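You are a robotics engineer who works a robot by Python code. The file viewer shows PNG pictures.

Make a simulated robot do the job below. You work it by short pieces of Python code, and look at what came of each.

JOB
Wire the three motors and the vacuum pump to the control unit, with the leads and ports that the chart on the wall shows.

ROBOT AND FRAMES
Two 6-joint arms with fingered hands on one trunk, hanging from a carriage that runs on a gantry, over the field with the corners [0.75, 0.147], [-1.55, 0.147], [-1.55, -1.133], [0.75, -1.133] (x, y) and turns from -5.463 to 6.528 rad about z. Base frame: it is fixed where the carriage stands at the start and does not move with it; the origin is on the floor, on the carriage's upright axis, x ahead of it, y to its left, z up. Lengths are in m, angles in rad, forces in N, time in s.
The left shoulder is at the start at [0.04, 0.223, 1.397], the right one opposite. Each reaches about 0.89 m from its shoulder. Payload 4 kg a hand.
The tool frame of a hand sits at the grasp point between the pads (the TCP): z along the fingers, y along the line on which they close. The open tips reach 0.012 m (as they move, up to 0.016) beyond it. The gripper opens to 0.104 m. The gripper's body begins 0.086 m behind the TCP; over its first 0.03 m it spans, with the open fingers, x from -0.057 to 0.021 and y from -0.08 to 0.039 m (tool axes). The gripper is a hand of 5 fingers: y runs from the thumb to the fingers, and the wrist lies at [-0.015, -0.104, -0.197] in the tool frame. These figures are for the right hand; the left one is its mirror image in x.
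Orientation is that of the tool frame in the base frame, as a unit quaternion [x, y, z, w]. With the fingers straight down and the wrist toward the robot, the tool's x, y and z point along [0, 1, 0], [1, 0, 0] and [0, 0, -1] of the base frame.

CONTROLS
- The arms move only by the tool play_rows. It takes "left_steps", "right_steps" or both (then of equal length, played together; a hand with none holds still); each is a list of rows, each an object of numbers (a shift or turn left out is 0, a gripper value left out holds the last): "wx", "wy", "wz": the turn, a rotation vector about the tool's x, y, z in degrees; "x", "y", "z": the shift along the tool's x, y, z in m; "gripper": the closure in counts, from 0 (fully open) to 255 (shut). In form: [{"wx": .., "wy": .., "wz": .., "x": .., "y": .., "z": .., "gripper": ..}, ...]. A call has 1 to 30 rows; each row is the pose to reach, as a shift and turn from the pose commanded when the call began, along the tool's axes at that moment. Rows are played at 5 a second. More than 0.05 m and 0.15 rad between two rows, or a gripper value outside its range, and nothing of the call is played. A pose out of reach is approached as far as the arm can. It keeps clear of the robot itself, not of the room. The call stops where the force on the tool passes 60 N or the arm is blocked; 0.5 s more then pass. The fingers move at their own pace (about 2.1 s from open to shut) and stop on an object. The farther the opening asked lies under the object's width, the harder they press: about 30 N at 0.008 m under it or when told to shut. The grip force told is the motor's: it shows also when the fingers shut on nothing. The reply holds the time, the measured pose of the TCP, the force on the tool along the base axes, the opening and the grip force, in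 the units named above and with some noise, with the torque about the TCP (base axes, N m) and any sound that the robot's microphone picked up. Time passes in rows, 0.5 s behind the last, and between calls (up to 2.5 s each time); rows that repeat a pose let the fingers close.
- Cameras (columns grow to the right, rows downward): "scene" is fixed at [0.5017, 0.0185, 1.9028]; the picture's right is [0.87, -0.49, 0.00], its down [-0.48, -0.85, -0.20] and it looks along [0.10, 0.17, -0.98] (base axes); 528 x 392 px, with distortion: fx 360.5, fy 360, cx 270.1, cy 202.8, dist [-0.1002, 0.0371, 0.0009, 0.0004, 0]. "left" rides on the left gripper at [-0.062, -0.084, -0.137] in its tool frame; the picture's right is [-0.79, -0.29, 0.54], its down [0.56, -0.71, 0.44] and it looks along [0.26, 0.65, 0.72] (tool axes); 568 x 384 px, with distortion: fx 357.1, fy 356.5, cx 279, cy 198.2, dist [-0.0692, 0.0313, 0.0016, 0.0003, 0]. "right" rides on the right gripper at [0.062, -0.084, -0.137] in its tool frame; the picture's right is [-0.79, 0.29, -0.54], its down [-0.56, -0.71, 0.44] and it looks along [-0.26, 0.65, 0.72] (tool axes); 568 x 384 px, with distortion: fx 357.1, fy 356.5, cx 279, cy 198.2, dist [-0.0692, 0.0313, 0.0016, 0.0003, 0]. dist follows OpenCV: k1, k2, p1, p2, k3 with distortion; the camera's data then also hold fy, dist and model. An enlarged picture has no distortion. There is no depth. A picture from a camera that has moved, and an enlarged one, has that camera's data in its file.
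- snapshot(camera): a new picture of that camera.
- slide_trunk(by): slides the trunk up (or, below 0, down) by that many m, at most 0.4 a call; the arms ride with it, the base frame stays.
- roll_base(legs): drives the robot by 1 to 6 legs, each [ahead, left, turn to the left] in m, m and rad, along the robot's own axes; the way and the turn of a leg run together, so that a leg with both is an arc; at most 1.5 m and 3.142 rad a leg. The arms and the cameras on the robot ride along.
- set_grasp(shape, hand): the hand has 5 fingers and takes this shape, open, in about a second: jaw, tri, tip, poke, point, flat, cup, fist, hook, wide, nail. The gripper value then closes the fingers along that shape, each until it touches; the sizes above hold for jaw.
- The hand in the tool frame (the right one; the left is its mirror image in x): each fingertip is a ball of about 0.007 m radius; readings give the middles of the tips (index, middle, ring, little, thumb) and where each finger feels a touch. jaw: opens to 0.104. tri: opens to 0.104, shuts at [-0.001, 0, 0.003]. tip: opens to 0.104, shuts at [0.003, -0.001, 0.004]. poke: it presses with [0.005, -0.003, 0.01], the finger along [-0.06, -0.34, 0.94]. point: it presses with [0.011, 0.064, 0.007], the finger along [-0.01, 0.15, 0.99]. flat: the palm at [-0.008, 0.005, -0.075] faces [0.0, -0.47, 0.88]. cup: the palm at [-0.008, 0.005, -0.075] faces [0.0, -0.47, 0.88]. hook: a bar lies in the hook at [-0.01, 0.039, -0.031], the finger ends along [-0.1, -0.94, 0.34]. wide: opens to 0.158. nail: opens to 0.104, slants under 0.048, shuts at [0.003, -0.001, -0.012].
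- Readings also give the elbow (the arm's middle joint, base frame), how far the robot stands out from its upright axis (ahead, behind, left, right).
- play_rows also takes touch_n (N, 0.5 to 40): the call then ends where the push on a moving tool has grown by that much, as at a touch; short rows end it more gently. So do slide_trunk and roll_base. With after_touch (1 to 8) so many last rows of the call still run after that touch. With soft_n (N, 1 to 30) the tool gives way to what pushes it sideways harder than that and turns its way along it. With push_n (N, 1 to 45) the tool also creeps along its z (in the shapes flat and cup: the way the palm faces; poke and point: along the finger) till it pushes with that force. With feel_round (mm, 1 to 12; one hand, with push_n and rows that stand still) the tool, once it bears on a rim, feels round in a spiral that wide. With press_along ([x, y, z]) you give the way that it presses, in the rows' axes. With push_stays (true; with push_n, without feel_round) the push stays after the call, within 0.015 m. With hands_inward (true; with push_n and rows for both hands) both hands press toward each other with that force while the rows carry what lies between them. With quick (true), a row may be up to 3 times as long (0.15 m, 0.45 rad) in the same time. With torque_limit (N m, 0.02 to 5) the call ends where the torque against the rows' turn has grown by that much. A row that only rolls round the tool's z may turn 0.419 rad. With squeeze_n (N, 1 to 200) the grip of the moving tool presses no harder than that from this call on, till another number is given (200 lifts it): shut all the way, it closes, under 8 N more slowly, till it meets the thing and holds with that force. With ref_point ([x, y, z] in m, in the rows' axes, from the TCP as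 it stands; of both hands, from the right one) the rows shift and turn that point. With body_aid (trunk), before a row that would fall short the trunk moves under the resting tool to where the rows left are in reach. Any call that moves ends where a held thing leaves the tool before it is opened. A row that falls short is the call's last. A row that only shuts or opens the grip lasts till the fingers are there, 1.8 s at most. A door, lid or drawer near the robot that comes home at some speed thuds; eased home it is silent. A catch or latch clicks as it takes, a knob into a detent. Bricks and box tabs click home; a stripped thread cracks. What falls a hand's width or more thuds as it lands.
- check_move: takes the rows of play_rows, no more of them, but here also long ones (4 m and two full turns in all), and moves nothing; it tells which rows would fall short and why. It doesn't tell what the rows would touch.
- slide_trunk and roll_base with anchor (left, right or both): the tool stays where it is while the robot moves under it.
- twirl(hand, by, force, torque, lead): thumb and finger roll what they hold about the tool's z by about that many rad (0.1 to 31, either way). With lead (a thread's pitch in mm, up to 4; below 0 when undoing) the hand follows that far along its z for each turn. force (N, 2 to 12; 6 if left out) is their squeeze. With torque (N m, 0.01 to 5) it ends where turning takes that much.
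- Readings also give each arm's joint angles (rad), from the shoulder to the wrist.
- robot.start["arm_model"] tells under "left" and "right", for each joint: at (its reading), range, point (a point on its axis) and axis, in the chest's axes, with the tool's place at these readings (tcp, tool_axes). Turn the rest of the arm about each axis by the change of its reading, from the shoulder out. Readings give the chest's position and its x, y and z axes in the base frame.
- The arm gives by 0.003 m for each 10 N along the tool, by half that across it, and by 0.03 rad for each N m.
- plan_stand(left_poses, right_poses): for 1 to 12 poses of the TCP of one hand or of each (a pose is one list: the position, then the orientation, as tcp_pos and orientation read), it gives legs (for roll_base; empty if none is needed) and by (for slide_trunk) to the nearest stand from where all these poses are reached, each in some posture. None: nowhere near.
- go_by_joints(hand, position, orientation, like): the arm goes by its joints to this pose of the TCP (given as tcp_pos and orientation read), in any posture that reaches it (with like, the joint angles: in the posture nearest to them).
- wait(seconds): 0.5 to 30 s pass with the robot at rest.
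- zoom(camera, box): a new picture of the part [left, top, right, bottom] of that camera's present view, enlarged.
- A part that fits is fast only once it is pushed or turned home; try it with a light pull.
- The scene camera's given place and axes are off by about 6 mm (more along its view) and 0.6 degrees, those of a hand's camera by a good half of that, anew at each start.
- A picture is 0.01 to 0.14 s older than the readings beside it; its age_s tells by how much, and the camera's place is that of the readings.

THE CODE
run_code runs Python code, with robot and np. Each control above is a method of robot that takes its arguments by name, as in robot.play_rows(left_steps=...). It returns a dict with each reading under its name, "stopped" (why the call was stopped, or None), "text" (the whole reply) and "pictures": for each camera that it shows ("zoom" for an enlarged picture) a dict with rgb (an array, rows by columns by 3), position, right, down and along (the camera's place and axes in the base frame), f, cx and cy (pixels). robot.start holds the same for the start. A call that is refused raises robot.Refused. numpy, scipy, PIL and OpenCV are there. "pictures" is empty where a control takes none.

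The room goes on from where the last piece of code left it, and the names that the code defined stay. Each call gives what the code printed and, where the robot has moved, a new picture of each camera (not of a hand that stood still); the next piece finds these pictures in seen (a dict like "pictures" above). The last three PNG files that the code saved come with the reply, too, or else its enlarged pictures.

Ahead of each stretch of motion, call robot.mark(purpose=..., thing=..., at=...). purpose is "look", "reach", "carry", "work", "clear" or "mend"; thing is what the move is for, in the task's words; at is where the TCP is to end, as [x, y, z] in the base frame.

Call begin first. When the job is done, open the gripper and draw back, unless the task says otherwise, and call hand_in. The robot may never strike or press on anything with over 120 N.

Request:
begin()

```text
The code runs in /workdir/runs/start0.
clock: 0.0
left_tcp_pos: [0.5606, 0.2725, 1.1217]
left_orientation: [0.707, 0.708, -0.001, 0.0]
left_ft_force: [-0.4, -0.4, -0.3]
left_moment: [0.03, 0.01, 0.0]
left_width: 0.1038
left_finger_force: 0.0
left_shape: jaw
left_fingertips: [[-0.0106, 0.058, 0.0029], [0.01, 0.0583, 0.0045], [0.0307, 0.0591, -0.0005], [0.0549, 0.0553, -0.0186], [0.0002, -0.059, 0.0021]]
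left_joint angles: [0.489, 0.003, 0.0, 1.927, 0.003, -1.772, 0.002]
left_elbow: [0.2284, 0.2254, 1.1067]
right_tcp_pos: [0.61, -0.1984, 1.1546]
right_orientation: [0.707, 0.707, -0.001, 0.0]
right_ft_force: [0.5, -0.2, 0.2]
right_moment: [0.0, 0.03, -0.03]
right_width: 0.1036
right_finger_force: 0.0
right_shape: jaw
right_fingertips: [[0.0106, 0.0574, 0.0035], [-0.0092, 0.0586, 0.0044], [-0.0308, 0.0594, -0.0001], [-0.0543, 0.0547, -0.0186], [-0.0003, -0.0593, 0.0022]]
right_joint angles: [0.667, -0.22, 0.0, 1.71, -0.222, -1.728, -0.03]
right_elbow: [0.2694, -0.1507, 1.152]
trunk travel left (down, up): [-0.65, 0.15]
robot x, y, heading: [-0.0007, 0.0022, 0.002]
stands out: [0.686, 0.094, 0.334, 0.289]
chest position: [-0.0009, -0.0007, 1.3964]
chest axes: [[1.0, 0.0, 0.0], [0.0, 1.0, 0.0], [0.0, 0.0, 1.0]]
at 0 s; pictures: scene, right, left
```

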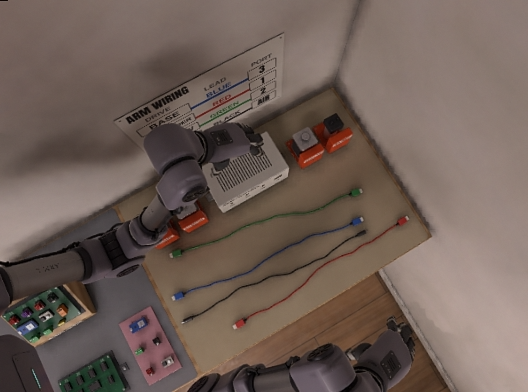

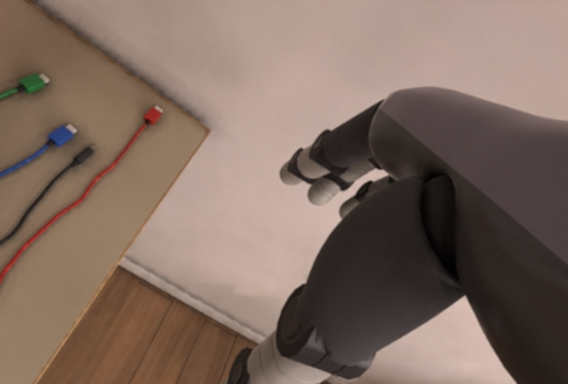

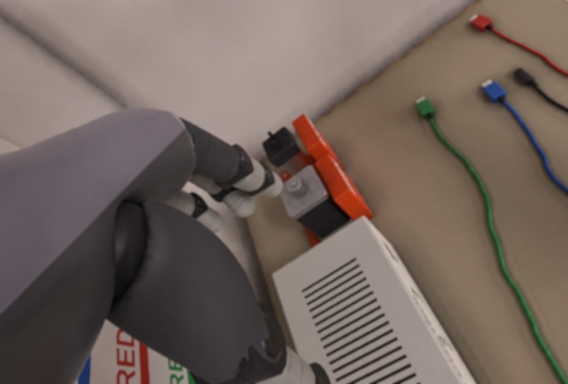

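```python
print(robot.start.keys())
for k,v in robot.start['pictures'].items():
    print(k,{a:b for a,b in v.items() if a!='rgb'})
print(robot.start['arm_model'])
from PIL import Image
def Z(cam,box,name=None):
    r=robot.zoom(camera=cam,box=box)
    p=r['pictures']['zoom']
    if name: Image.fromarray(p['rgb']).save(name)
    return p
z1=Z('scene',[105,25,295,165],'a.png')
z2=Z('scene',[190,100,370,235],'b.png')
z3=Z('scene',[130,170,290,340],'c.png')
print({a:b for a,b in z1.items() if a!='rgb'}, z1['rgb'].shape)
```

```text
dict_keys(['stopped', 'text', 'clock', 'left_tcp_pos', 'left_orientation', 'left_ft_force', 'left_moment', 'left_width', 'left_finger_force', 'left_shape', 'left_fingertips', 'left_joint angles', 'left_elbow', 'right_tcp_pos', 'right_orientation', 'right_ft_force', 'right_moment', 'right_width', 'right_finger_force', 'right_shape', 'right_fingertips', 'right_joint angles', 'right_elbow', 'trunk travel left (down, up)', 'robot x, y, heading', 'stands out', 'chest position', 'chest axes', 'pictures', 'arm_model'])
scene {'position': array([0.5017, 0.0185, 1.9028]), 'right': array([ 0.8719, -0.4897,  0.    ]), 'down': array([-0.4799, -0.8545, -0.1989]), 'along': array([ 0.0974,  0.1734, -0.98  ]), 'f': 360.5, 'cx': 270.1, 'cy': 202.8, 'fy': 360.0, 'dist': array([-0.1002,  0.0371,  0.0009,  0.0004,  0.    ]), 'model': 'radial', 'age_s': 0.049}
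right {'position': array([ 0.5273, -0.1369,  1.2933]), 'right': array([ 0.2876, -0.789 ,  0.543 ]), 'down': array([-0.7059, -0.5577, -0.4366]), 'along': array([ 0.6473, -0.2577, -0.7173]), 'f': 357.1, 'cx': 279.0, 'cy': 198.2, 'fy': 356.5, 'dist': array([-0.0692,  0.0313,  0.0016,  0.0003,  0.    ]), 'model': 'radial', 'age_s': 0.031}
left {'position': array([0.4763, 0.2106, 1.2588]), 'right': array([-0.2878, -0.7884, -0.5438]), 'down': array([-0.7059,  0.5583, -0.4359]), 'along': array([ 0.6473,  0.2584, -0.7171]), 'f': 357.1, 'cx': 279.0, 'cy': 198.2, 'fy': 356.5, 'dist': array([-0.0692,  0.0313,  0.0016,  0.0003,  0.    ]), 'model': 'radial', 'age_s': 0.026}
{'left': {'at': [0.48939, 0.00419, 0.0, 1.92737, 0.00419, -1.77099, 0.00157], 'range': [[-1.15192, 2.96706], [-0.40143, 2.56563], [0.0, 0.0], [0.03491, 2.51327], [-2.86234, 2.86234], [-2.00713, 2.00713], [-3.00197, 3.00197]], 'point': [[0.04, 0.1524, 0.0], [0.04, 0.223, 0.0], [0.0885, 0.2234, -0.0911], [0.2285, 0.2244, -0.2895], [0.3167, 0.2244, -0.2356], [0.456, 0.2867, -0.0783], [0.4891, 0.2867, -0.1222]], 'axis': [[0.0, -1.0, 0.0], [0.8827, 0.0, 0.47], [0.0, 0.0, 0.0], [0.002, -1.0, -0.0037], [-0.6631, 0.0015, -0.7486], [-0.0012, -1.0, -0.0009], [-0.6018, 0.0, 0.7986]], 'slides': [False, False, False, False, False, False, False], 'tcp': [0.5604, 0.2717, -0.2756], 'tool_axes': [[0.0, 1.0, 0.0], [1.0, 0.0, 0.0], [0.0, 0.0, -1.0]]}, 'right': {'at': [0.66672, -0.21921, 0.0, 1.71095, -0.22201, -1.72857, -0.03054], 'range': [[-1.15192, 2.96706], [-0.40143, 2.56563], [0.0, 0.0], [0.03491, 2.51327], [-2.86234, 2.86234], [-2.00713, 2.00713], [-3.00197, 3.00197]], 'point': [[0.04, -0.1523, 0.0], [0.04, -0.223, 0.0], [0.1023, -0.2005, -0.0792], [0.2715, -0.1482, -0.2452], [0.3615, -0.1447, -0.1945], [0.5057, -0.2136, -0.0445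], [0.5388, -0.2136, -0.0884]], 'axis': [[0.0, -1.0, 0.0], [-0.7858, 0.0, -0.6184], [0.0, 0.0, 0.0], [0.1345, -0.9761, -0.1708], [0.6938, -0.0304, 0.7196], [-0.0247, -0.9995, -0.0184], [0.6018, -0.0001, -0.7987]], 'slides': [False, False, False, False, False, False, False], 'tcp': [0.6101, -0.1986, -0.2417], 'tool_axes': [[0.0003, 1.0, 0.0001], [1.0, -0.0003, 0.0], [0.0, 0.0001, -1.0]]}}
{'position': array([0.5017, 0.0185, 1.9028]), 'right': array([ 0.8719, -0.4897,  0.    ]), 'down': array([-0.4799, -0.8545, -0.1989]), 'along': array([ 0.0974,  0.1734, -0.98  ]), 'f': 956.7, 'cx': 458.8, 'cy': 493.4, 'age_s': 0.049} (393, 528, 3)
at 0 s; pictures: a.png, b.png, c.png
```

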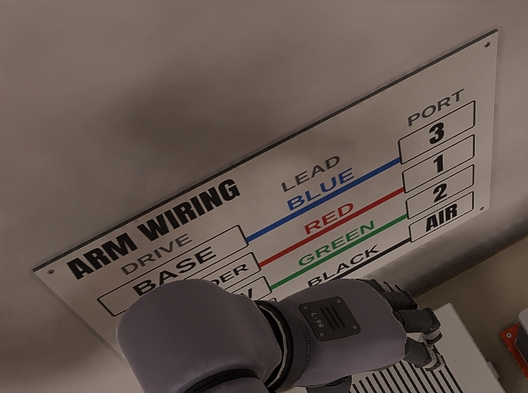

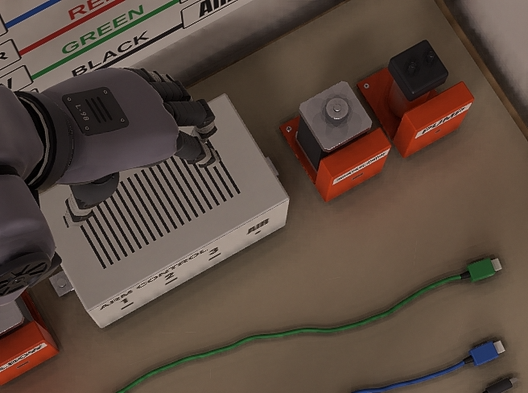

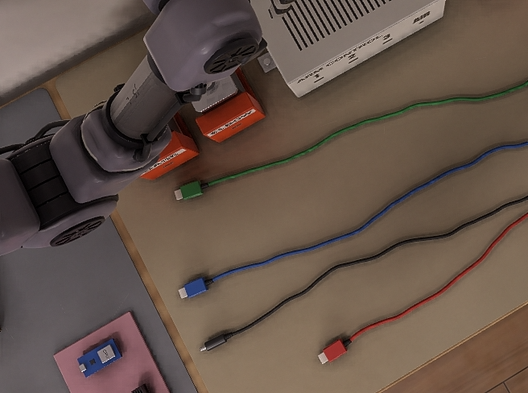

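```python
import cv2
def up(p,name,s=2):
    im=Image.fromarray(p['rgb']); im=im.resize((im.width*s,im.height*s),Image.BICUBIC); im.save(name)
z4=Z('scene',[210,155,298,220]); up(z4,'a.png')
z5=Z('scene',[280,105,368,170]); up(z5,'b.png')
z6=Z('scene',[138,190,226,255]); up(z6,'c.png')
```

```text
at 0 s; pictures: a.png, b.png, c.png
```

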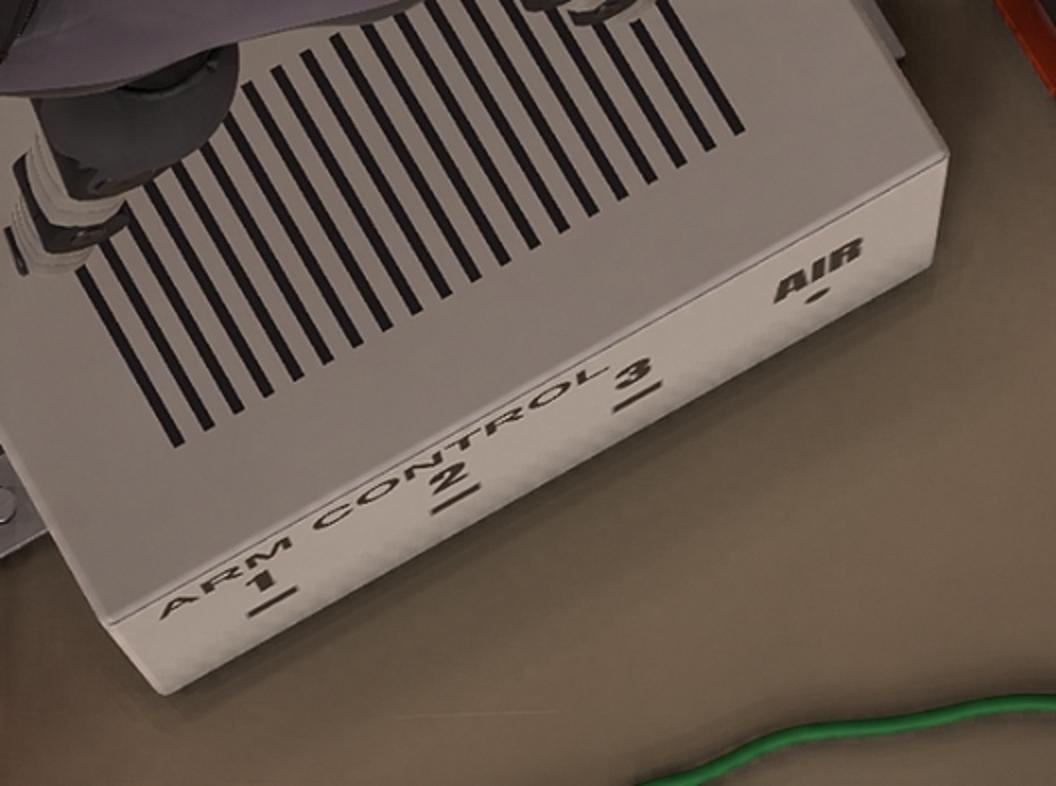

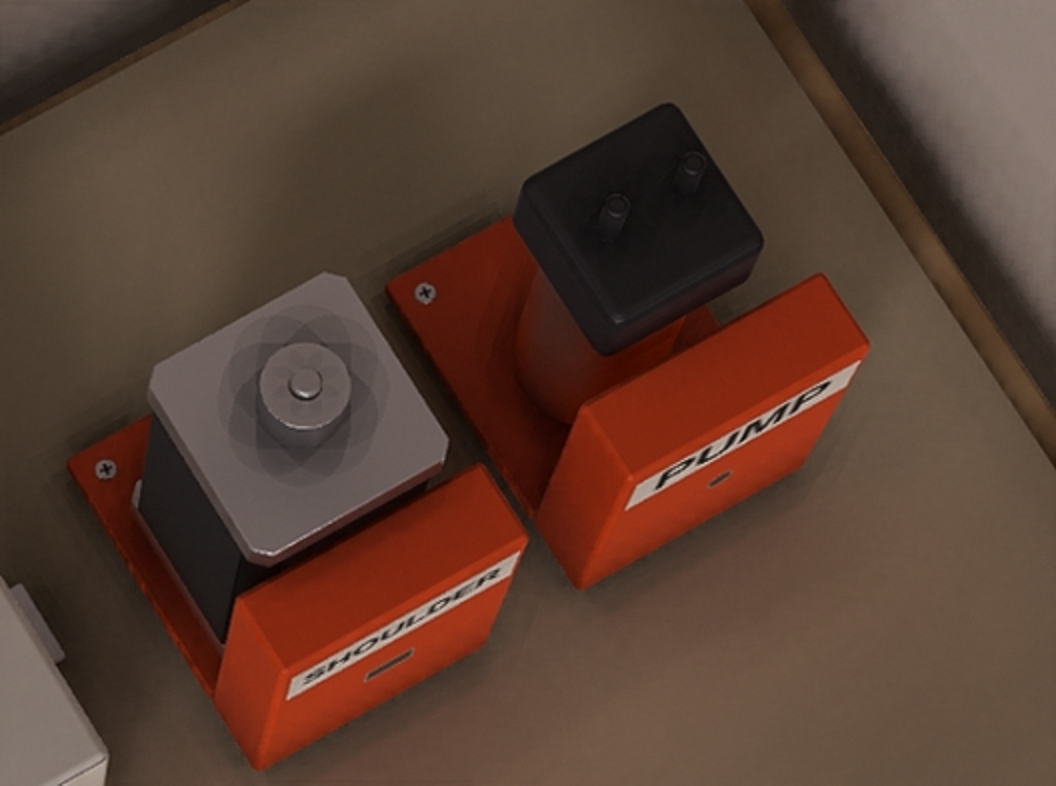

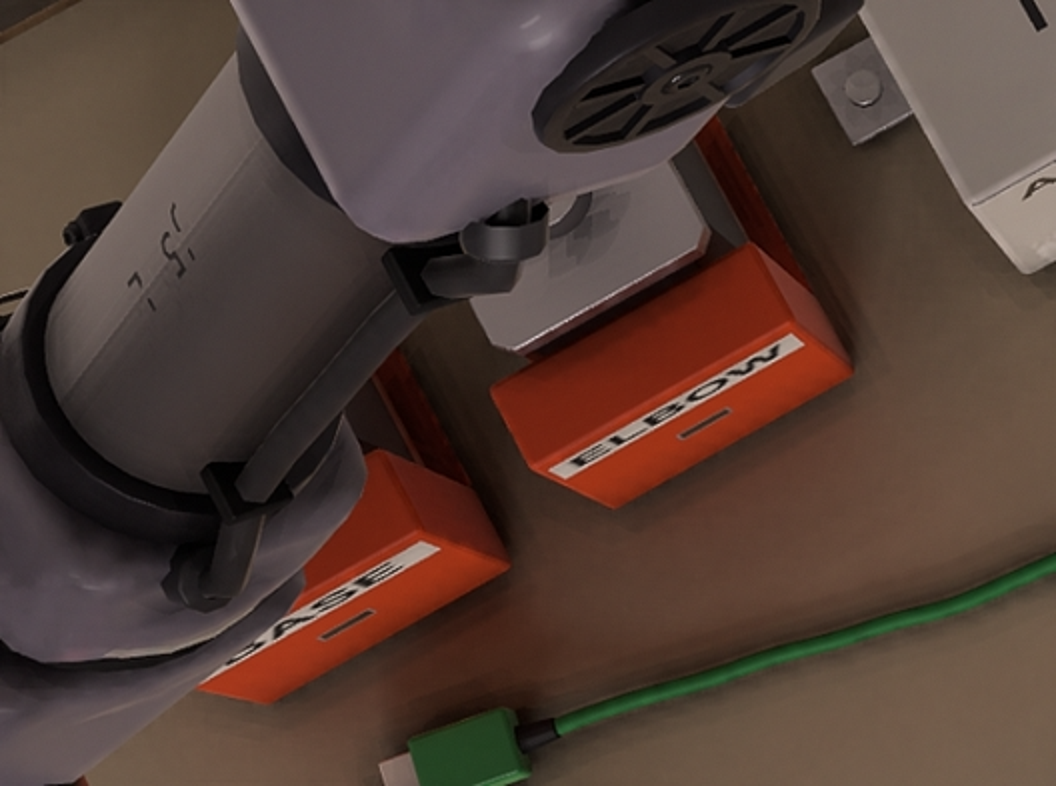

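```python
z7=Z('scene',[335,180,423,245]); up(z7,'a.png')
z8=Z('scene',[160,270,248,335]); up(z8,'b.png')
z9=Z('left',[400,0,568,126]); up(z9,'c.png')
```

```text
at 0 s; pictures: a.png, b.png, c.png
```

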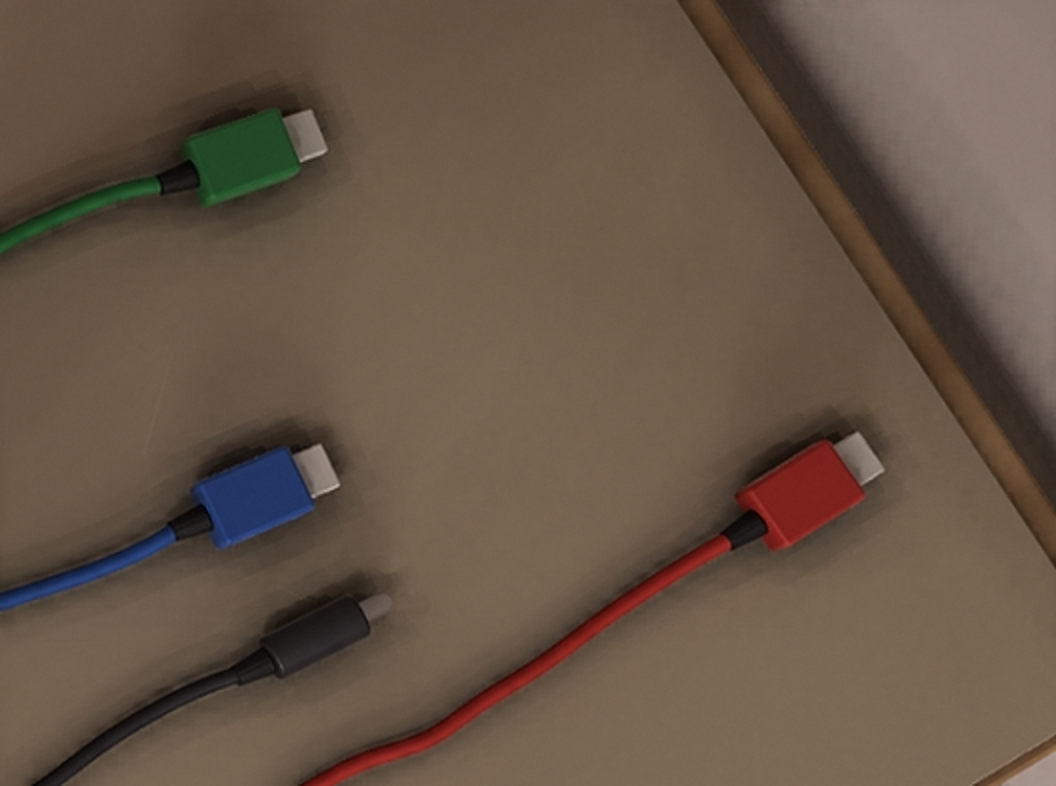

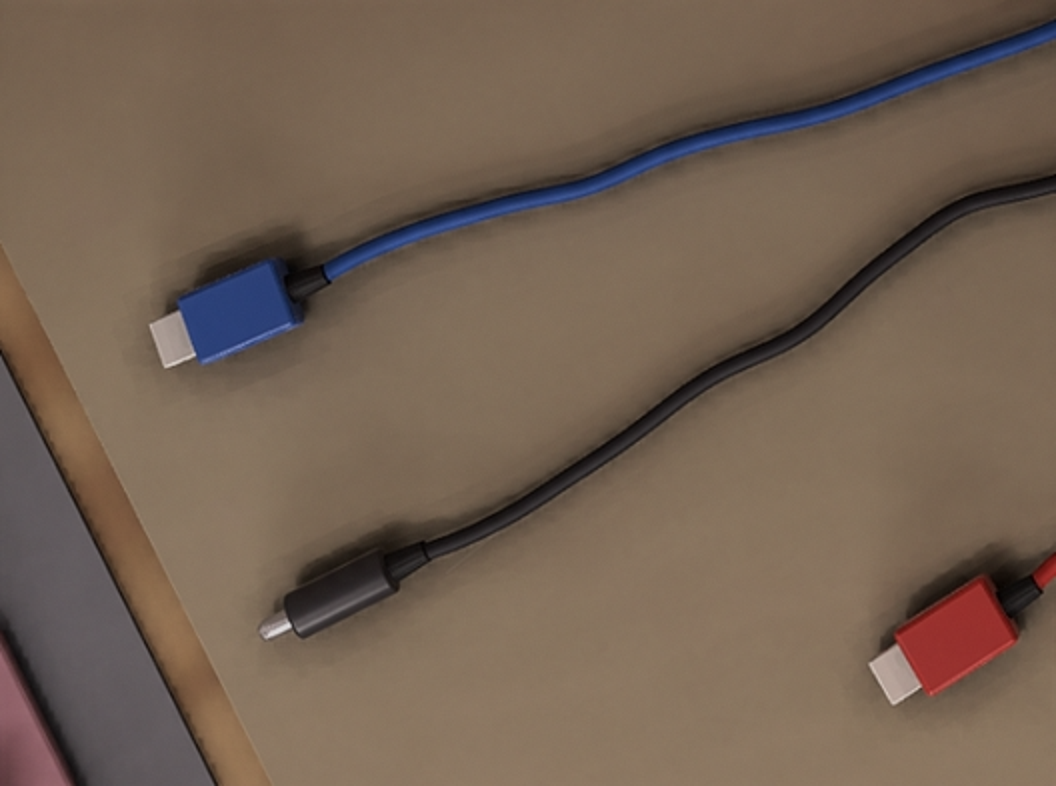

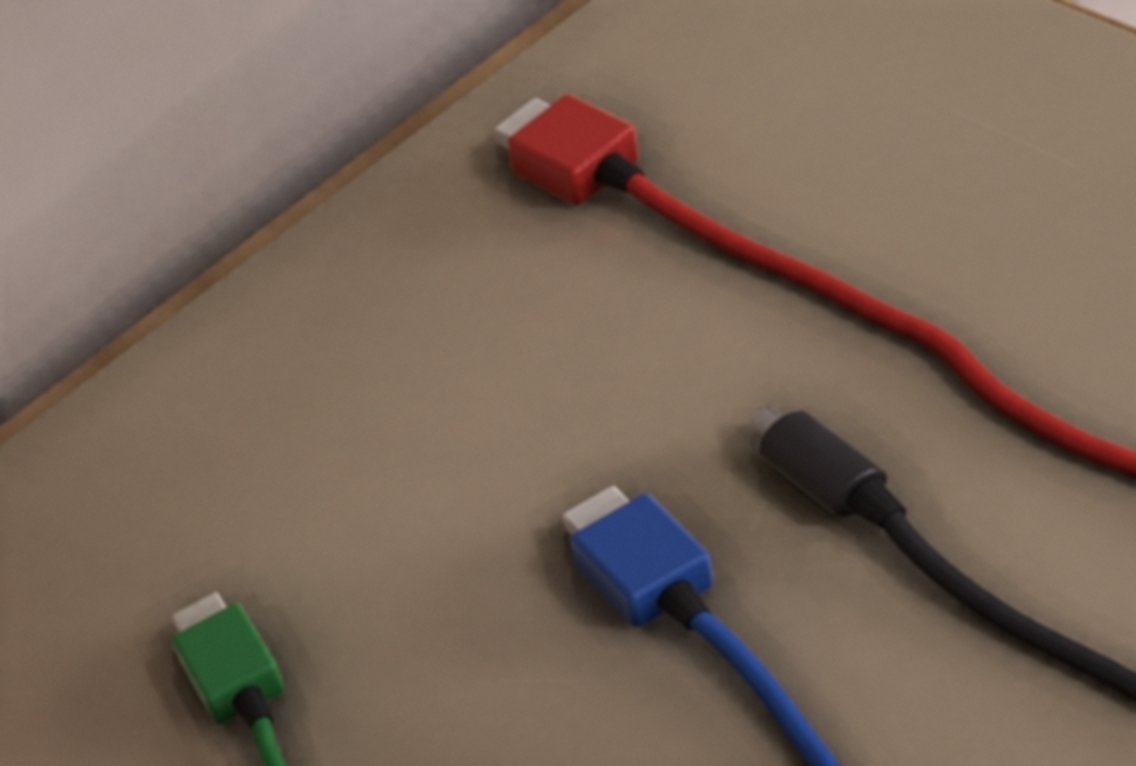

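```python
z10=Z('right',[0,50,200,185]); up(z10,'a.png')
z11=Z('left',[240,100,440,260]); up(z11,'b.png')
z12=Z('scene',[150,225,238,290]); up(z12,'c.png')
for z in [z4,z7,z9,z10,z11,z12]: print({a:b for a,b in z.items() if a!='rgb'}, z['rgb'].shape)
```

```text
{'position': array([0.5017, 0.0185, 1.9028]), 'right': array([ 0.8719, -0.4897,  0.    ]), 'down': array([-0.4799, -0.8545, -0.1989]), 'along': array([ 0.0974,  0.1734, -0.98  ]), 'f': 2154.7, 'cx': 360.8, 'cy': 288.4, 'age_s': 0.049} (393, 528, 3)
{'position': array([0.5017, 0.0185, 1.9028]), 'right': array([ 0.8719, -0.4897,  0.    ]), 'down': array([-0.4799, -0.8545, -0.1989]), 'along': array([ 0.0974,  0.1734, -0.98  ]), 'f': 2101.7, 'cx': -379.6, 'cy': 139.1, 'age_s': 0.049} (393, 528, 3)
{'position': array([0.4763, 0.2106, 1.2588]), 'right': array([-0.2878, -0.7884, -0.5438]), 'down': array([-0.7059,  0.5583, -0.4359]), 'along': array([ 0.6473,  0.2584, -0.7171]), 'f': 1019.2, 'cx': -311.0, 'cy': 591.7, 'age_s': 0.026} (383, 568, 3)
{'position': array([ 0.5273, -0.1369,  1.2933]), 'right': array([ 0.2876, -0.789 ,  0.543 ]), 'down': array([-0.7059, -0.5577, -0.4366]), 'along': array([ 0.6473, -0.2577, -0.7173]), 'f': 962.2, 'cx': 781.6, 'cy': 417.9, 'age_s': 0.031} (383, 568, 3)
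{'position': array([0.4763, 0.2106, 1.2588]), 'right': array([-0.2878, -0.7884, -0.5438]), 'down': array([-0.7059,  0.5583, -0.4359]), 'along': array([ 0.6473,  0.2584, -0.7171]), 'f': 839.1, 'cx': 137.4, 'cy': 235.6, 'age_s': 0.026} (383, 568, 3)
{'position': array([0.5017, 0.0185, 1.9028]), 'right': array([ 0.8719, -0.4897,  0.    ]), 'down': array([-0.4799, -0.8545, -0.1989]), 'along': array([ 0.0974,  0.1734, -0.98  ]), 'f': 2116.3, 'cx': 716.6, 'cy': -129.4, 'age_s': 0.049} (393, 528, 3)
at 0 s; pictures: a.png, b.png, c.png
```

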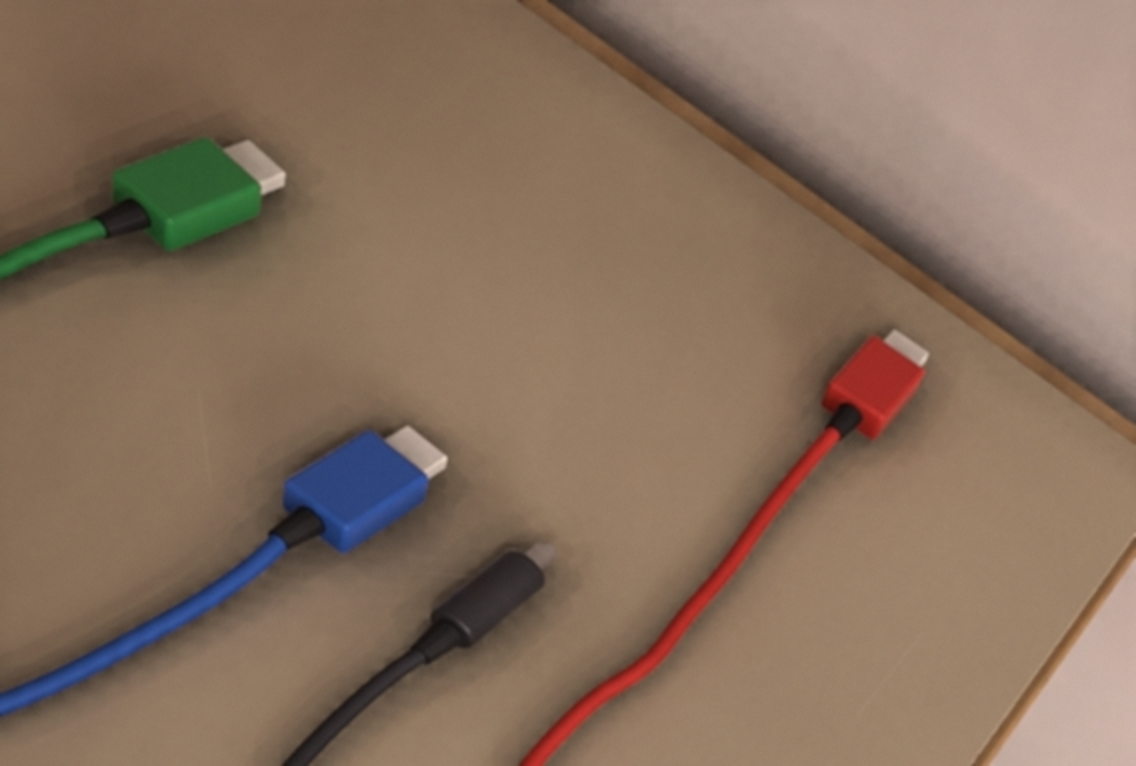

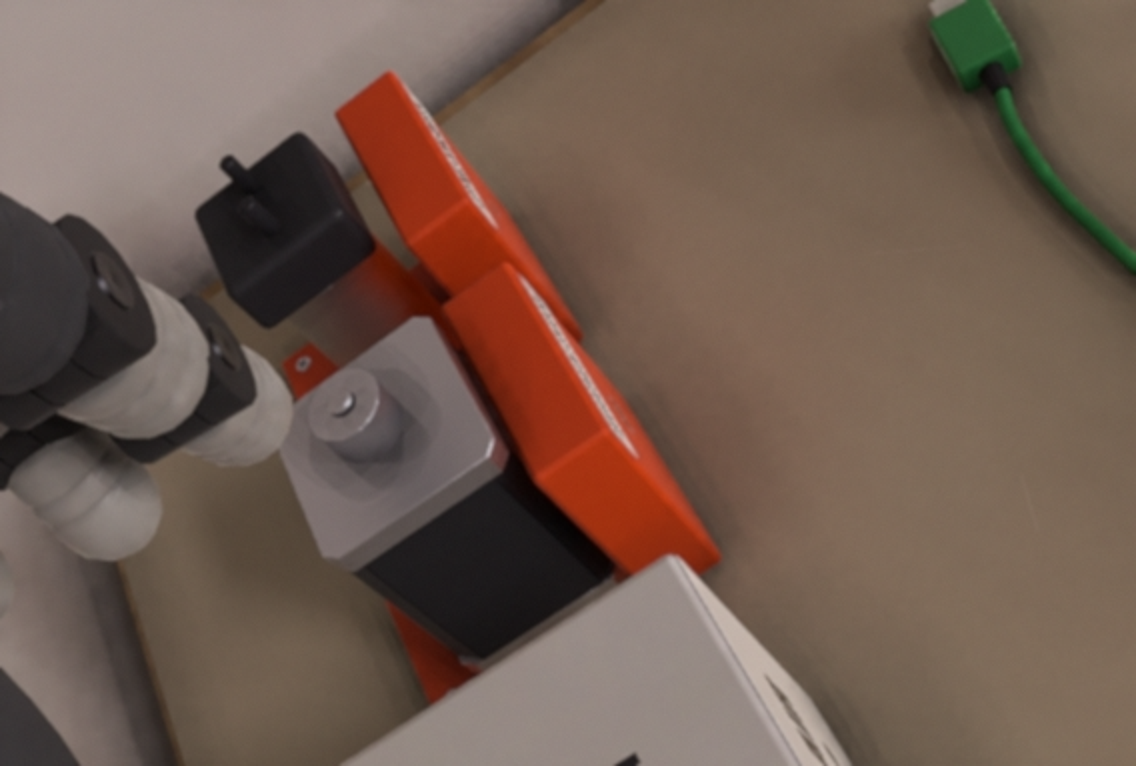

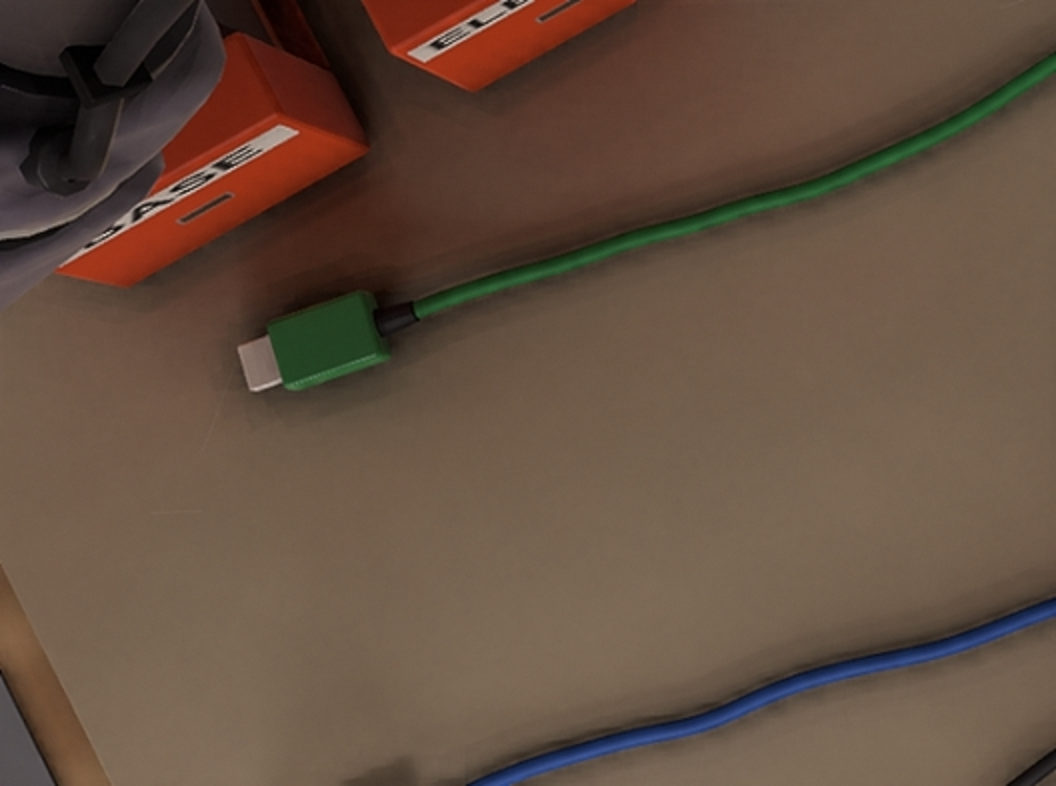

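```python
def ray(p,u,v,s=2):
    u=(u+0.5)/s-0.5; v=(v+0.5)/s-0.5
    fy=p.get('fy',p['f'])
    if 'dist' in p:
        K=np.array([[p['f'],0,p['cx']],[0,fy,p['cy']],[0,0,1.]])
        x,y=cv2.undistortPoints(np.array([[[u,v]]],float),K,np.array(p['dist']))[0,0]
    else:
        x=(u-p['cx'])/p['f']; y=(v-p['cy'])/fy
    d=p['along']+x*p['right']+y*p['down']
    return np.array(p['position']),d/np.linalg.norm(d)
def tri(*rs):
    A=np.zeros((3,3));b=np.zeros(3)
    for o,d in rs:
        M=np.eye(3)-np.outer(d,d);A+=M;b+=M@o
    x=np.linalg.solve(A,b)
    return x,[round(1000*np.linalg.norm(np.cross(x-o,d)),1) for o,d in rs]
def onz(r,z):
    o,d=r; return o+d*(z-o[2])/d[2]
def ony(r,y):
    o,d=r; return o+d*(y-o[1])/d[1]
np.set_printoptions(precision=4,suppress=True,linewidth=150)
# top face centres of plugs
print('green',tri(ray(z7,241,153),ray(z9,225,650),ray(z10,186,181)))
print('blue',tri(ray(z7,253,494),ray(z9,640,542),ray(z10,356,478)))
print('red',tri(ray(z7,801,490),ray(z9,573,134),ray(z10,877,376)))
print('black',tri(ray(z7,316,636),ray(z9,822,462),ray(z10,488,598)))
print('green',tri(ray(z9,225,650),ray(z10,186,181)))
print('blue',tri(ray(z9,640,542),ray(z10,356,478)))
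print('red',tri(ray(z9,573,134),ray(z10,877,376)))
print('shoulder shaft',tri(ray(z5,305,381),ray(z11,342,402)))
print('unit corner',tri(ray(z4,946,154),ray(z11,673,558)))
print('pump front top right',tri(ray(z5,868,346),ray(z11,391,73)))
print('pump front top left',tri(ray(z5,631,478),ray(z11,470,203)))
print('sh front top right',tri(ray(z5,527,538),ray(z11,508,263)))
print('sh front top left',tri(ray(z5,287,671),ray(z11,607,431)))
print('sh front bot left',tri(ray(z5,258,769),ray(z11,720,560)))
print('pump front bot left',tri(ray(z5,582,588),ray(z11,582,335)))
```

```text
green (array([0.8516, 0.1034, 0.8307]), [np.float64(6.0), np.float64(7.2), np.float64(4.4)])
blue (array([0.8052, 0.0253, 0.8323]), [np.float64(6.3), np.float64(7.2), np.float64(4.2)])
red (array([ 0.9284, -0.0447,  0.8325]), [np.float64(8.1), np.float64(8.4), np.float64(5.7)])
black (array([ 0.8008, -0.0137,  0.8257]), [np.float64(6.4), np.float64(7.7), np.float64(3.9)])
green (array([0.8492, 0.0999, 0.8327]), [np.float64(5.0), np.float64(5.0)])
blue (array([0.8032, 0.0221, 0.8336]), [np.float64(4.9), np.float64(4.9)])
red (array([ 0.9267, -0.0488,  0.833 ]), [np.float64(5.9), np.float64(5.9)])
shoulder shaft (array([0.7839, 0.3086, 0.9269]), [np.float64(3.9), np.float64(3.9)])
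unit corner (array([0.697 , 0.2547, 0.9085]), [np.float64(3.9), np.float64(3.9)])
pump front top right (array([0.9192, 0.255 , 0.8983]), [np.float64(5.0), np.float64(5.0)])
pump front top left (array([0.8499, 0.255 , 0.896 ]), [np.float64(4.9), np.float64(4.9)])
sh front top right (array([0.8187, 0.2541, 0.8975]), [np.float64(4.6), np.float64(4.6)])
sh front top left (array([0.7497, 0.2545, 0.895 ]), [np.float64(4.3), np.float64(4.3)])
sh front bot left (array([0.7499, 0.2549, 0.8094]), [np.float64(4.5), np.float64(4.5)])
pump front bot left (array([0.8506, 0.2546, 0.8134]), [np.float64(4.9), np.float64(4.9)])
at 0 s; pictures: none, as the robot has not moved
```

```python
from scipy.spatial.transform import Rotation as Rot
from scipy.optimize import least_squares
S=robot.start['pictures']['scene']
# scene-only geometry, with heights assumed
zt=0.818
print('green R corners',[onz(ray(z7,*q),zt+0.012) for q in [(184,137),(277,107),(300,169),(206,199)]])
print('blue R corners',[onz(ray(z7,*q),zt+0.012) for q in [(194,484),(288,447),(314,505),(220,543)]])
print('blue R tip',[onz(ray(z7,*q),zt+0.008) for q in [(293,454),(321,443),(340,486),(312,497)]])
print('black R',[onz(ray(z7,*q),zt+0.006) for q in [(268,661),(361,613),(391,600),(340,598),(360,639)]])
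for n,z,q in [('gL',z12,[(267,322),(361,291),(381,352),(286,385)]),('bL',z8,[(178,298),(272,259),(294,318),(201,358)]),('rL',z8,[(895,635),(985,576),(1018,634),(928,694)]),('kL',z8,[(259,635),(293,616),(390,570)])]:
    P=np.array([onz(ray(z,*a),zt+0.012) for a in q]); print(n,P.mean(0),P[:,:2].tolist())
for n,z,q in [('shBL',z5,(258,769)),('puBL',z5,(582,588)),('unitBL',z4,(165,695)),('unitBR',z4,(932,264)),('elBL',z6,(614,508)),('elBR',z6,(853,371)),('baBL',z6,(268,704)),('baBR',z6,(509,566))]:
    print(n,onz(ray(z,*q),zt))
for n,z,q in [('1',z4,(273,602)),('2',z4,(455,499)),('3',z4,(637,397)),('AIR',z4,(818,296)),('SH',z5,(390,664)),('PU',z5,(720,480)),('EL',z6,(705,425)),('BA',z6,(347,626)),('unitTL',z4,(112,622)),('unitTR',z4,(946,154)),('shTL',z5,(287,671))]:
    print(n,ony(ray(z,*q),0.258))
for q in [(331,88),(430,237),(117,208),(197,374)]: print(onz(ray(S,*q,s=1),zt))
```

```text
green R corners [array([0.8424, 0.1203, 0.83  ]), array([0.868 , 0.1152, 0.83  ]), array([0.8644, 0.0981, 0.83  ]), array([0.8386, 0.1034, 0.83  ])]
blue R corners [array([0.7961, 0.0409, 0.83  ]), array([0.8224, 0.0372, 0.83  ]), array([0.8201, 0.0211, 0.83  ]), array([0.7938, 0.0246, 0.83  ])]
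blue R tip [array([0.8237, 0.0351, 0.826 ]), array([0.8316, 0.034 , 0.826 ]), array([0.8298, 0.022 , 0.826 ]), array([0.822 , 0.0232, 0.826 ])]
black R [array([ 0.79  , -0.0074,  0.824 ]), array([ 0.8175, -0.0086,  0.824 ]), array([ 0.826 , -0.0095,  0.824 ]), array([ 0.8148, -0.0027,  0.824 ]), array([ 0.8137, -0.0141,  0.824 ])]
gL [0.2901 0.2117 0.83  ] [[0.2793891004884408, 0.22217076499467617], [0.3034693144418126, 0.21754116140158358], [0.301058532338936, 0.2014166159210396], [0.2766114655896438, 0.20573297107691968]]
bL [0.2402 0.0978 0.83  ] [[0.22861658618211855, 0.1070544823839113], [0.2531965890212714, 0.10404960201689885], [0.2516036084513362, 0.08862026932527457], [0.22720291927604375, 0.09130806496936525]]
rL [ 0.3594 -0.058   0.83  ] [[0.3462341682352856, -0.05073907480360483], [0.3720266069114082, -0.049368238722635405], [0.3725977035762639, -0.06527801816004802], [0.34676130276495054, -0.06680752629924694]]
kL [0.2252 0.0248 0.83  ] [[0.2104925278613931, 0.02549980728275274], [0.2197380175460018, 0.02540434543118653], [0.2453313892983759, 0.02340710306274376]]
shBL [0.7496 0.2574 0.818 ]
puBL [0.8507 0.2584 0.818 ]
unitBL [0.4704 0.2534 0.818 ]
unitBR [0.698  0.2563 0.818 ]
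elBL [0.3491 0.2515 0.818 ]
elBR [0.4191 0.253  0.818 ]
baBL [0.2496 0.2498 0.818 ]
baBR [0.3189 0.2513 0.818 ]
1 [0.5058 0.258  0.8324]
2 [0.5586 0.258  0.8364]
3 [0.6114 0.258  0.8393]
AIR [0.6642 0.258  0.8418]
SH [0.7864 0.258  0.8501]
PU [0.8856 0.258  0.8546]
EL [0.3798 0.258  0.8233]
BA [0.2757 0.258  0.8172]
unitTL [0.4699 0.258  0.8971]
unitTR [0.6978 0.258  0.9108]
shTL [0.7503 0.258  0.898 ]
[0.9776 0.4519 0.818 ]
[ 0.9851 -0.1233  0.818 ]
[0.1854 0.4299 0.818 ]
[ 0.1816 -0.1236  0.818 ]
at 0 s; pictures: none, as the robot has not moved
```

```python
AM=robot.start['arm_model']
def fk(hand,q,pts=False):
    m=AM[hand]; R=np.eye(3); t=np.zeros(3); P=[]
    for i in range(7):
        p=np.array(m['point'][i]); P.append(R@p+t)
        if i==2: continue
        a=np.array(m['axis'][i]); a=a/np.linalg.norm(a)
        Ri=Rot.from_rotvec(a*(q[i]-m['at'][i])).as_matrix()
        t=R@(p-Ri@p)+t; R=R@Ri
    T=np.array(m['tool_axes']).T
    if pts: return R@np.array(m['tcp'])+t,R@T,np.array(P)
    return R@np.array(m['tcp'])+t,R@T
def rodr(a,th):
    K=np.array([[0,-a[2],a[1]],[a[2],0,-a[0]],[-a[1],a[0],0]]); return np.eye(3)+np.sin(th)*K+(1-np.cos(th))*K@K
_m={h:(np.array(AM[h]['point']),np.array([np.array(a)/max(np.linalg.norm(a),1e-9) for a in AM[h]['axis']]),np.array(AM[h]['at']),np.array(AM[h]['range']),np.array(AM[h]['tcp']),np.array(AM[h]['tool_axes']).T) for h in AM}
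IDX=[0,1,3,4,5,6]
def fkJ(hand,q):
    P,A,at,rg,tcp,T=_m[hand]; R=np.eye(3); t=np.zeros(3); ps=[];ax=[]
    for i in IDX:
        ps.append(R@P[i]+t); ax.append(R@A[i])
        Ri=rodr(A[i],q[i]-at[i]); t=R@(P[i]-Ri@P[i])+t; R=R@Ri
    x=R@tcp+t; ps=np.array(ps); ax=np.array(ax)
    return x,R@T,np.vstack([np.cross(ax,x-ps).T,ax.T]),ps
def ik(hand,p,R,q0,stand,it=40):
    bx,by,h,cz=stand; Rz=rodr([0,0,1],h)
    pc=Rz.T@(np.array(p)-np.array([bx,by,cz])); Rc=Rz.T@R
    q=np.array(q0,float); rg=_m[hand][3]
    for _ in range(it):
        x,Rr,J,ps=fkJ(hand,q)
        e=np.r_[pc-x,0.3*Rot.from_matrix(Rc@Rr.T).as_rotvec()]
        if np.linalg.norm(e)<2e-4: break
        Jw=J*np.array([1,1,1,.3,.3,.3])[:,None]
        dq=np.linalg.solve(Jw.T@Jw+1e-4*np.eye(6),Jw.T@e)
        dq*=min(1,0.4/np.abs(dq).max()); q[IDX]+=dq; q=np.clip(q,rg[:,0],rg[:,1])
    marg=min(np.minimum(q-rg[:,0],rg[:,1]-q)[IDX])
    return q,np.linalg.norm(e),marg,np.linalg.svd(Jw if _>0 else J*np.array([1,1,1,.3,.3,.3])[:,None])[1][-1]
def Rhand(yaw,tilt=0):
    # yaw: heading of the plug (tool x) in the base, degrees; tilt: lean of the hand back from the plug's tip
    a=np.radians(yaw); x=np.array([np.cos(a),np.sin(a),0]); z=np.array([0,0,-1.]); y=np.cross(z,x)
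    return np.c_[x,y,z]@rodr([0,1,0],np.radians(tilt))
print(Rhand(90,10))
poses={'gL':([0.292,0.207,0.827],169),'EL':([0.384,0.235,0.86],90),'gR':([0.85,0.104,0.827],-11),'P2':([0.558,0.235,0.86],90),
'bR':([0.805,0.026,0.827],-8),'P3':([0.611,0.235,0.86],90),'bL':([0.242,0.095,0.827],173),'BA':([0.284,0.235,0.86],90),
'kL':([0.235,0.022,0.827],175),'AIR':([0.664,0.235,0.86],90),'kR':([0.80,-0.012,0.827],-3),'PU':([0.885,0.235,0.86],90),
'rL':([0.361,-0.06,0.827],183),'P1':([0.505,0.235,0.86],90),'rR':([0.925,-0.046,0.827],3),'SH':([0.785,0.235,0.86],90)}
q0=np.array(AM['right']['at'])
def test(stand,names,tilt=10,verbose=False):
    out=[]
    for n in names:
        p,yaw=poses[n]
        qi=np.array([0.5,0.2,0,1.3,0,-1.2,0]); 
        rel=(yaw-90)-np.degrees(stand[2])
        best=None
        for s in (1,-1):
            qi[6]=s*np.radians(rel)*0.7
            r=ik('right',p,Rhand(yaw,tilt),qi,stand)
            if best is None or (r[1]<1e-3 and (best[1]>1e-3 or r[2]>best[2])): best=r
            if r[1]<1e-3: break
        out.append(best)
        if verbose: print(n,best[0].round(2),'err %.4f marg %.2f sv %.3f'%best[1:])
    return out
test((0.3,-0.25,np.radians(55),1.397),poses,verbose=True);
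```

```text
[[ 0.      1.      0.    ]
 [ 0.9848 -0.      0.1736]
 [ 0.1736  0.     -0.9848]]
gL [-0.24 -0.4   0.    1.63 -1.07 -0.87 -0.68] err 0.6492 marg 0.00 sv 0.091
EL [ 0.04 -0.4   0.    0.9  -1.82 -1.2   1.84] err 0.4306 marg 0.00 sv 0.088
gR [ 0.79 -0.16  0.    0.43 -0.38 -1.82 -3.  ] err 0.1221 marg 0.00 sv 0.009
P2 [ 0.36 -0.4   0.    0.72 -1.38 -1.13  1.81] err 0.2173 marg 0.00 sv 0.077
bR [ 0.99 -0.17  0.    0.03 -0.41 -1.47 -3.  ] err 0.0846 marg 0.00 sv 0.005
P3 [ 0.46 -0.4   0.    0.63 -1.27 -1.09  1.81] err 0.1462 marg 0.00 sv 0.068
bL [-0.56 -0.4   0.    1.93 -0.72 -0.89 -2.02] err 0.7875 marg 0.00 sv 0.091
BA [-0.11 -0.4   0.    0.89 -2.08 -1.24  1.92] err 0.5212 marg 0.00 sv 0.084
kL [-0.88 -0.4   0.    1.74 -2.86  0.68  1.6 ] err 0.3192 marg 0.00 sv 0.097
AIR [ 0.56 -0.4   0.    0.53 -1.17 -1.04  1.81] err 0.0748 marg 0.00 sv 0.058
kR [ 0.58 -0.17  0.    0.63 -0.54 -1.77  2.82] err 0.0001 marg 0.19 sv 0.064
PU [ 1.13 -0.15  0.    0.03 -1.16 -0.59  2.09] err 0.1903 marg 0.00 sv 0.003
rL [-0.67 -0.4   0.    2.08 -0.09 -1.16 -1.35] err 0.3114 marg 0.00 sv 0.113
P1 [ 0.26 -0.4   0.    0.8  -1.5  -1.16  1.82] err 0.2870 marg 0.00 sv 0.083
rR [ 1.25  0.23  0.    1.77 -2.06 -0.82 -0.88] err 1.2438 marg 0.63 sv 0.085
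SH [ 0.91 -0.29  0.    0.03 -1.08 -0.81  1.96] err 0.0203 marg 0.00 sv 0.003
at 0 s; pictures: none, as the robot has not moved
```

```python
import time
def rodrB(a,th):
    K=np.array([[0,-a[2],a[1]],[a[2],0,-a[0]],[-a[1],a[0],0]])
    return np.eye(3)+np.sin(th)[:,None,None]*K+(1-np.cos(th))[:,None,None]*(K@K)
def fkB(hand,q):
    P,A,at,rg,tcp,T=_m[hand]; n=len(q); R=np.tile(np.eye(3),(n,1,1)); t=np.zeros((n,3)); ps=[];ax=[]
    for i in IDX:
        ps.append(R@P[i]+t); ax.append(R@A[i])
        Ri=rodrB(A[i],q[:,i]-at[i]); t=np.einsum('nij,nj->ni',R,P[i]-Ri@P[i])+t; R=R@Ri
    x=R@tcp+t; ps=np.stack(ps,1); ax=np.stack(ax,1)
    J=np.concatenate([np.cross(ax,x[:,None]-ps),0.3*ax],2).transpose(0,2,1)
    return x,R@T,J,ps
def ikB(hand,p,R,q0,st,it=30):
    Rz=rodrB(np.array([0,0,1.]),st[:,2])
    pc=np.einsum('nji,nj->ni',Rz,np.array(p)-st[:,[0,1,3]]); Rc=Rz.transpose(0,2,1)@R
    q=q0.copy(); rg=_m[hand][3]
    for _ in range(it):
        x,Rr,J,ps=fkB(hand,q)
        e=np.c_[pc-x,0.3*Rot.from_matrix(Rc@Rr.transpose(0,2,1)).as_rotvec()]
        Jt=J.transpose(0,2,1)
        dq=np.linalg.solve(Jt@J+2e-4*np.eye(6),(Jt@e[:,:,None]))[:,:,0]
        dq*=np.minimum(1,0.4/np.abs(dq).max(1))[:,None]; q[:,IDX]+=dq; q=np.clip(q,rg[:,0],rg[:,1])
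    marg=np.minimum(q-rg[:,0],rg[:,1]-q)[:,IDX].min(1)
    return q,np.linalg.norm(e,axis=1),marg,np.linalg.svd(J,compute_uv=False)[:,-1]
G=np.array([[x,y,np.radians(h),z] for x in np.arange(-0.2,0.61,0.1) for y in np.arange(-0.45,0.11,0.1) for h in (30,45,60,75,90) for z in (1.3,1.397,1.48)])
t0=time.time(); res={}
for n,(p,yaw) in poses.items():
    rel=np.radians(yaw-90)-G[:,2]
    qi=np.tile([0.5,0.2,0,1.3,0,-1.2,0.],(len(G),1)); qi[:,6]=np.clip(-rel,-2.8,2.8)
    res[n]=ikB('right',p,Rhand(yaw,10),qi,G)
print(time.time()-t0)
ok={n:(r[1]<1e-3)&(r[2]>0.1)&(r[3]>0.03) for n,r in res.items()}
print({n:int(o.sum()) for n,o in ok.items()})
cnt=sum(o.astype(int) for o in ok.values())
for i in np.argsort(-cnt)[:25]:
    print(G[i,:2],round(np.degrees(G[i,2])),G[i,3],cnt[i],'miss',[n for n in ok if not ok[n][i]])
```

```text
7.391820430755615
{'gL': 147, 'EL': 117, 'gR': 17, 'P2': 166, 'bR': 44, 'P3': 167, 'bL': 153, 'BA': 79, 'kL': 158, 'AIR': 172, 'kR': 61, 'PU': 166, 'rL': 235, 'P1': 154, 'rR': 97, 'SH': 166}
[0.1  0.05] 75 1.48 10 miss ['EL', 'gR', 'BA', 'kL', 'rL', 'rR']
[0.1  0.05] 90 1.48 10 miss ['gR', 'bL', 'BA', 'kL', 'rL', 'rR']
[ 0.   -0.15] 90 1.397 10 miss ['gR', 'bR', 'kR', 'PU', 'rL', 'rR']
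[-0.1   0.05] 75 1.48 10 miss ['gR', 'bR', 'kR', 'PU', 'rR', 'SH']
[-0.1  -0.05] 90 1.48 10 miss ['gR', 'bR', 'kR', 'PU', 'rR', 'SH']
[ 0.   -0.25] 90 1.397 10 miss ['gR', 'bR', 'kR', 'PU', 'rR', 'SH']
[ 0.   -0.35] 90 1.3 10 miss ['gR', 'bR', 'kR', 'PU', 'rR', 'SH']
[ 0.   -0.15] 90 1.48 10 miss ['gR', 'bR', 'kR', 'PU', 'rR', 'SH']
[ 0.   -0.15] 75 1.48 9 miss ['gR', 'bR', 'BA', 'kR', 'PU', 'rR', 'SH']
[0.   0.05] 75 1.48 9 miss ['gR', 'bR', 'BA', 'kR', 'PU', 'rL', 'rR']
[ 0.   -0.25] 90 1.48 9 miss ['gR', 'bR', 'AIR', 'kR', 'PU', 'rR', 'SH']
[-0.2  -0.05] 75 1.397 9 miss ['gR', 'bR', 'AIR', 'kR', 'PU', 'rR', 'SH']
[0.1  0.05] 60 1.48 9 miss ['gL', 'EL', 'gR', 'bR', 'BA', 'PU', 'rR']
[0.1  0.05] 75 1.397 9 miss ['gL', 'EL', 'bL', 'BA', 'kL', 'rL', 'rR']
[ 0.1  -0.15] 90 1.397 9 miss ['gR', 'bL', 'BA', 'kL', 'kR', 'rL', 'rR']
[-0.2   0.05] 60 1.397 9 miss ['gR', 'bR', 'AIR', 'kR', 'PU', 'rR', 'SH']
[ 0.   -0.15] 75 1.397 9 miss ['gR', 'bR', 'BA', 'kR', 'PU', 'rR', 'SH']
[ 0.   -0.05] 75 1.48 9 miss ['gR', 'bR', 'BA', 'kR', 'PU', 'rR', 'SH']
[-0.1   0.05] 45 1.397 9 miss ['gR', 'bR', 'BA', 'kR', 'PU', 'rR', 'SH']
[-0.1  -0.05] 75 1.48 9 miss ['gR', 'bR', 'AIR', 'kR', 'PU', 'rR', 'SH']
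[-0.1   0.05] 60 1.48 9 miss ['gR', 'bR', 'AIR', 'kR', 'PU', 'rR', 'SH']
[-0.1  -0.15] 75 1.397 9 miss ['gR', 'bR', 'AIR', 'kR', 'PU', 'rR', 'SH']
[ 0.   -0.25] 90 1.3 9 miss ['gR', 'bR', 'kR', 'PU', 'rL', 'rR', 'SH']
[-0.1  -0.05] 75 1.397 9 miss ['gR', 'bR', 'kR', 'PU', 'rL', 'rR', 'SH']
[ 0.   -0.05] 75 1.3 9 miss ['gR', 'bL', 'BA', 'kL', 'PU', 'rL', 'rR']
at 0 s; pictures: none, as the robot has not moved
```

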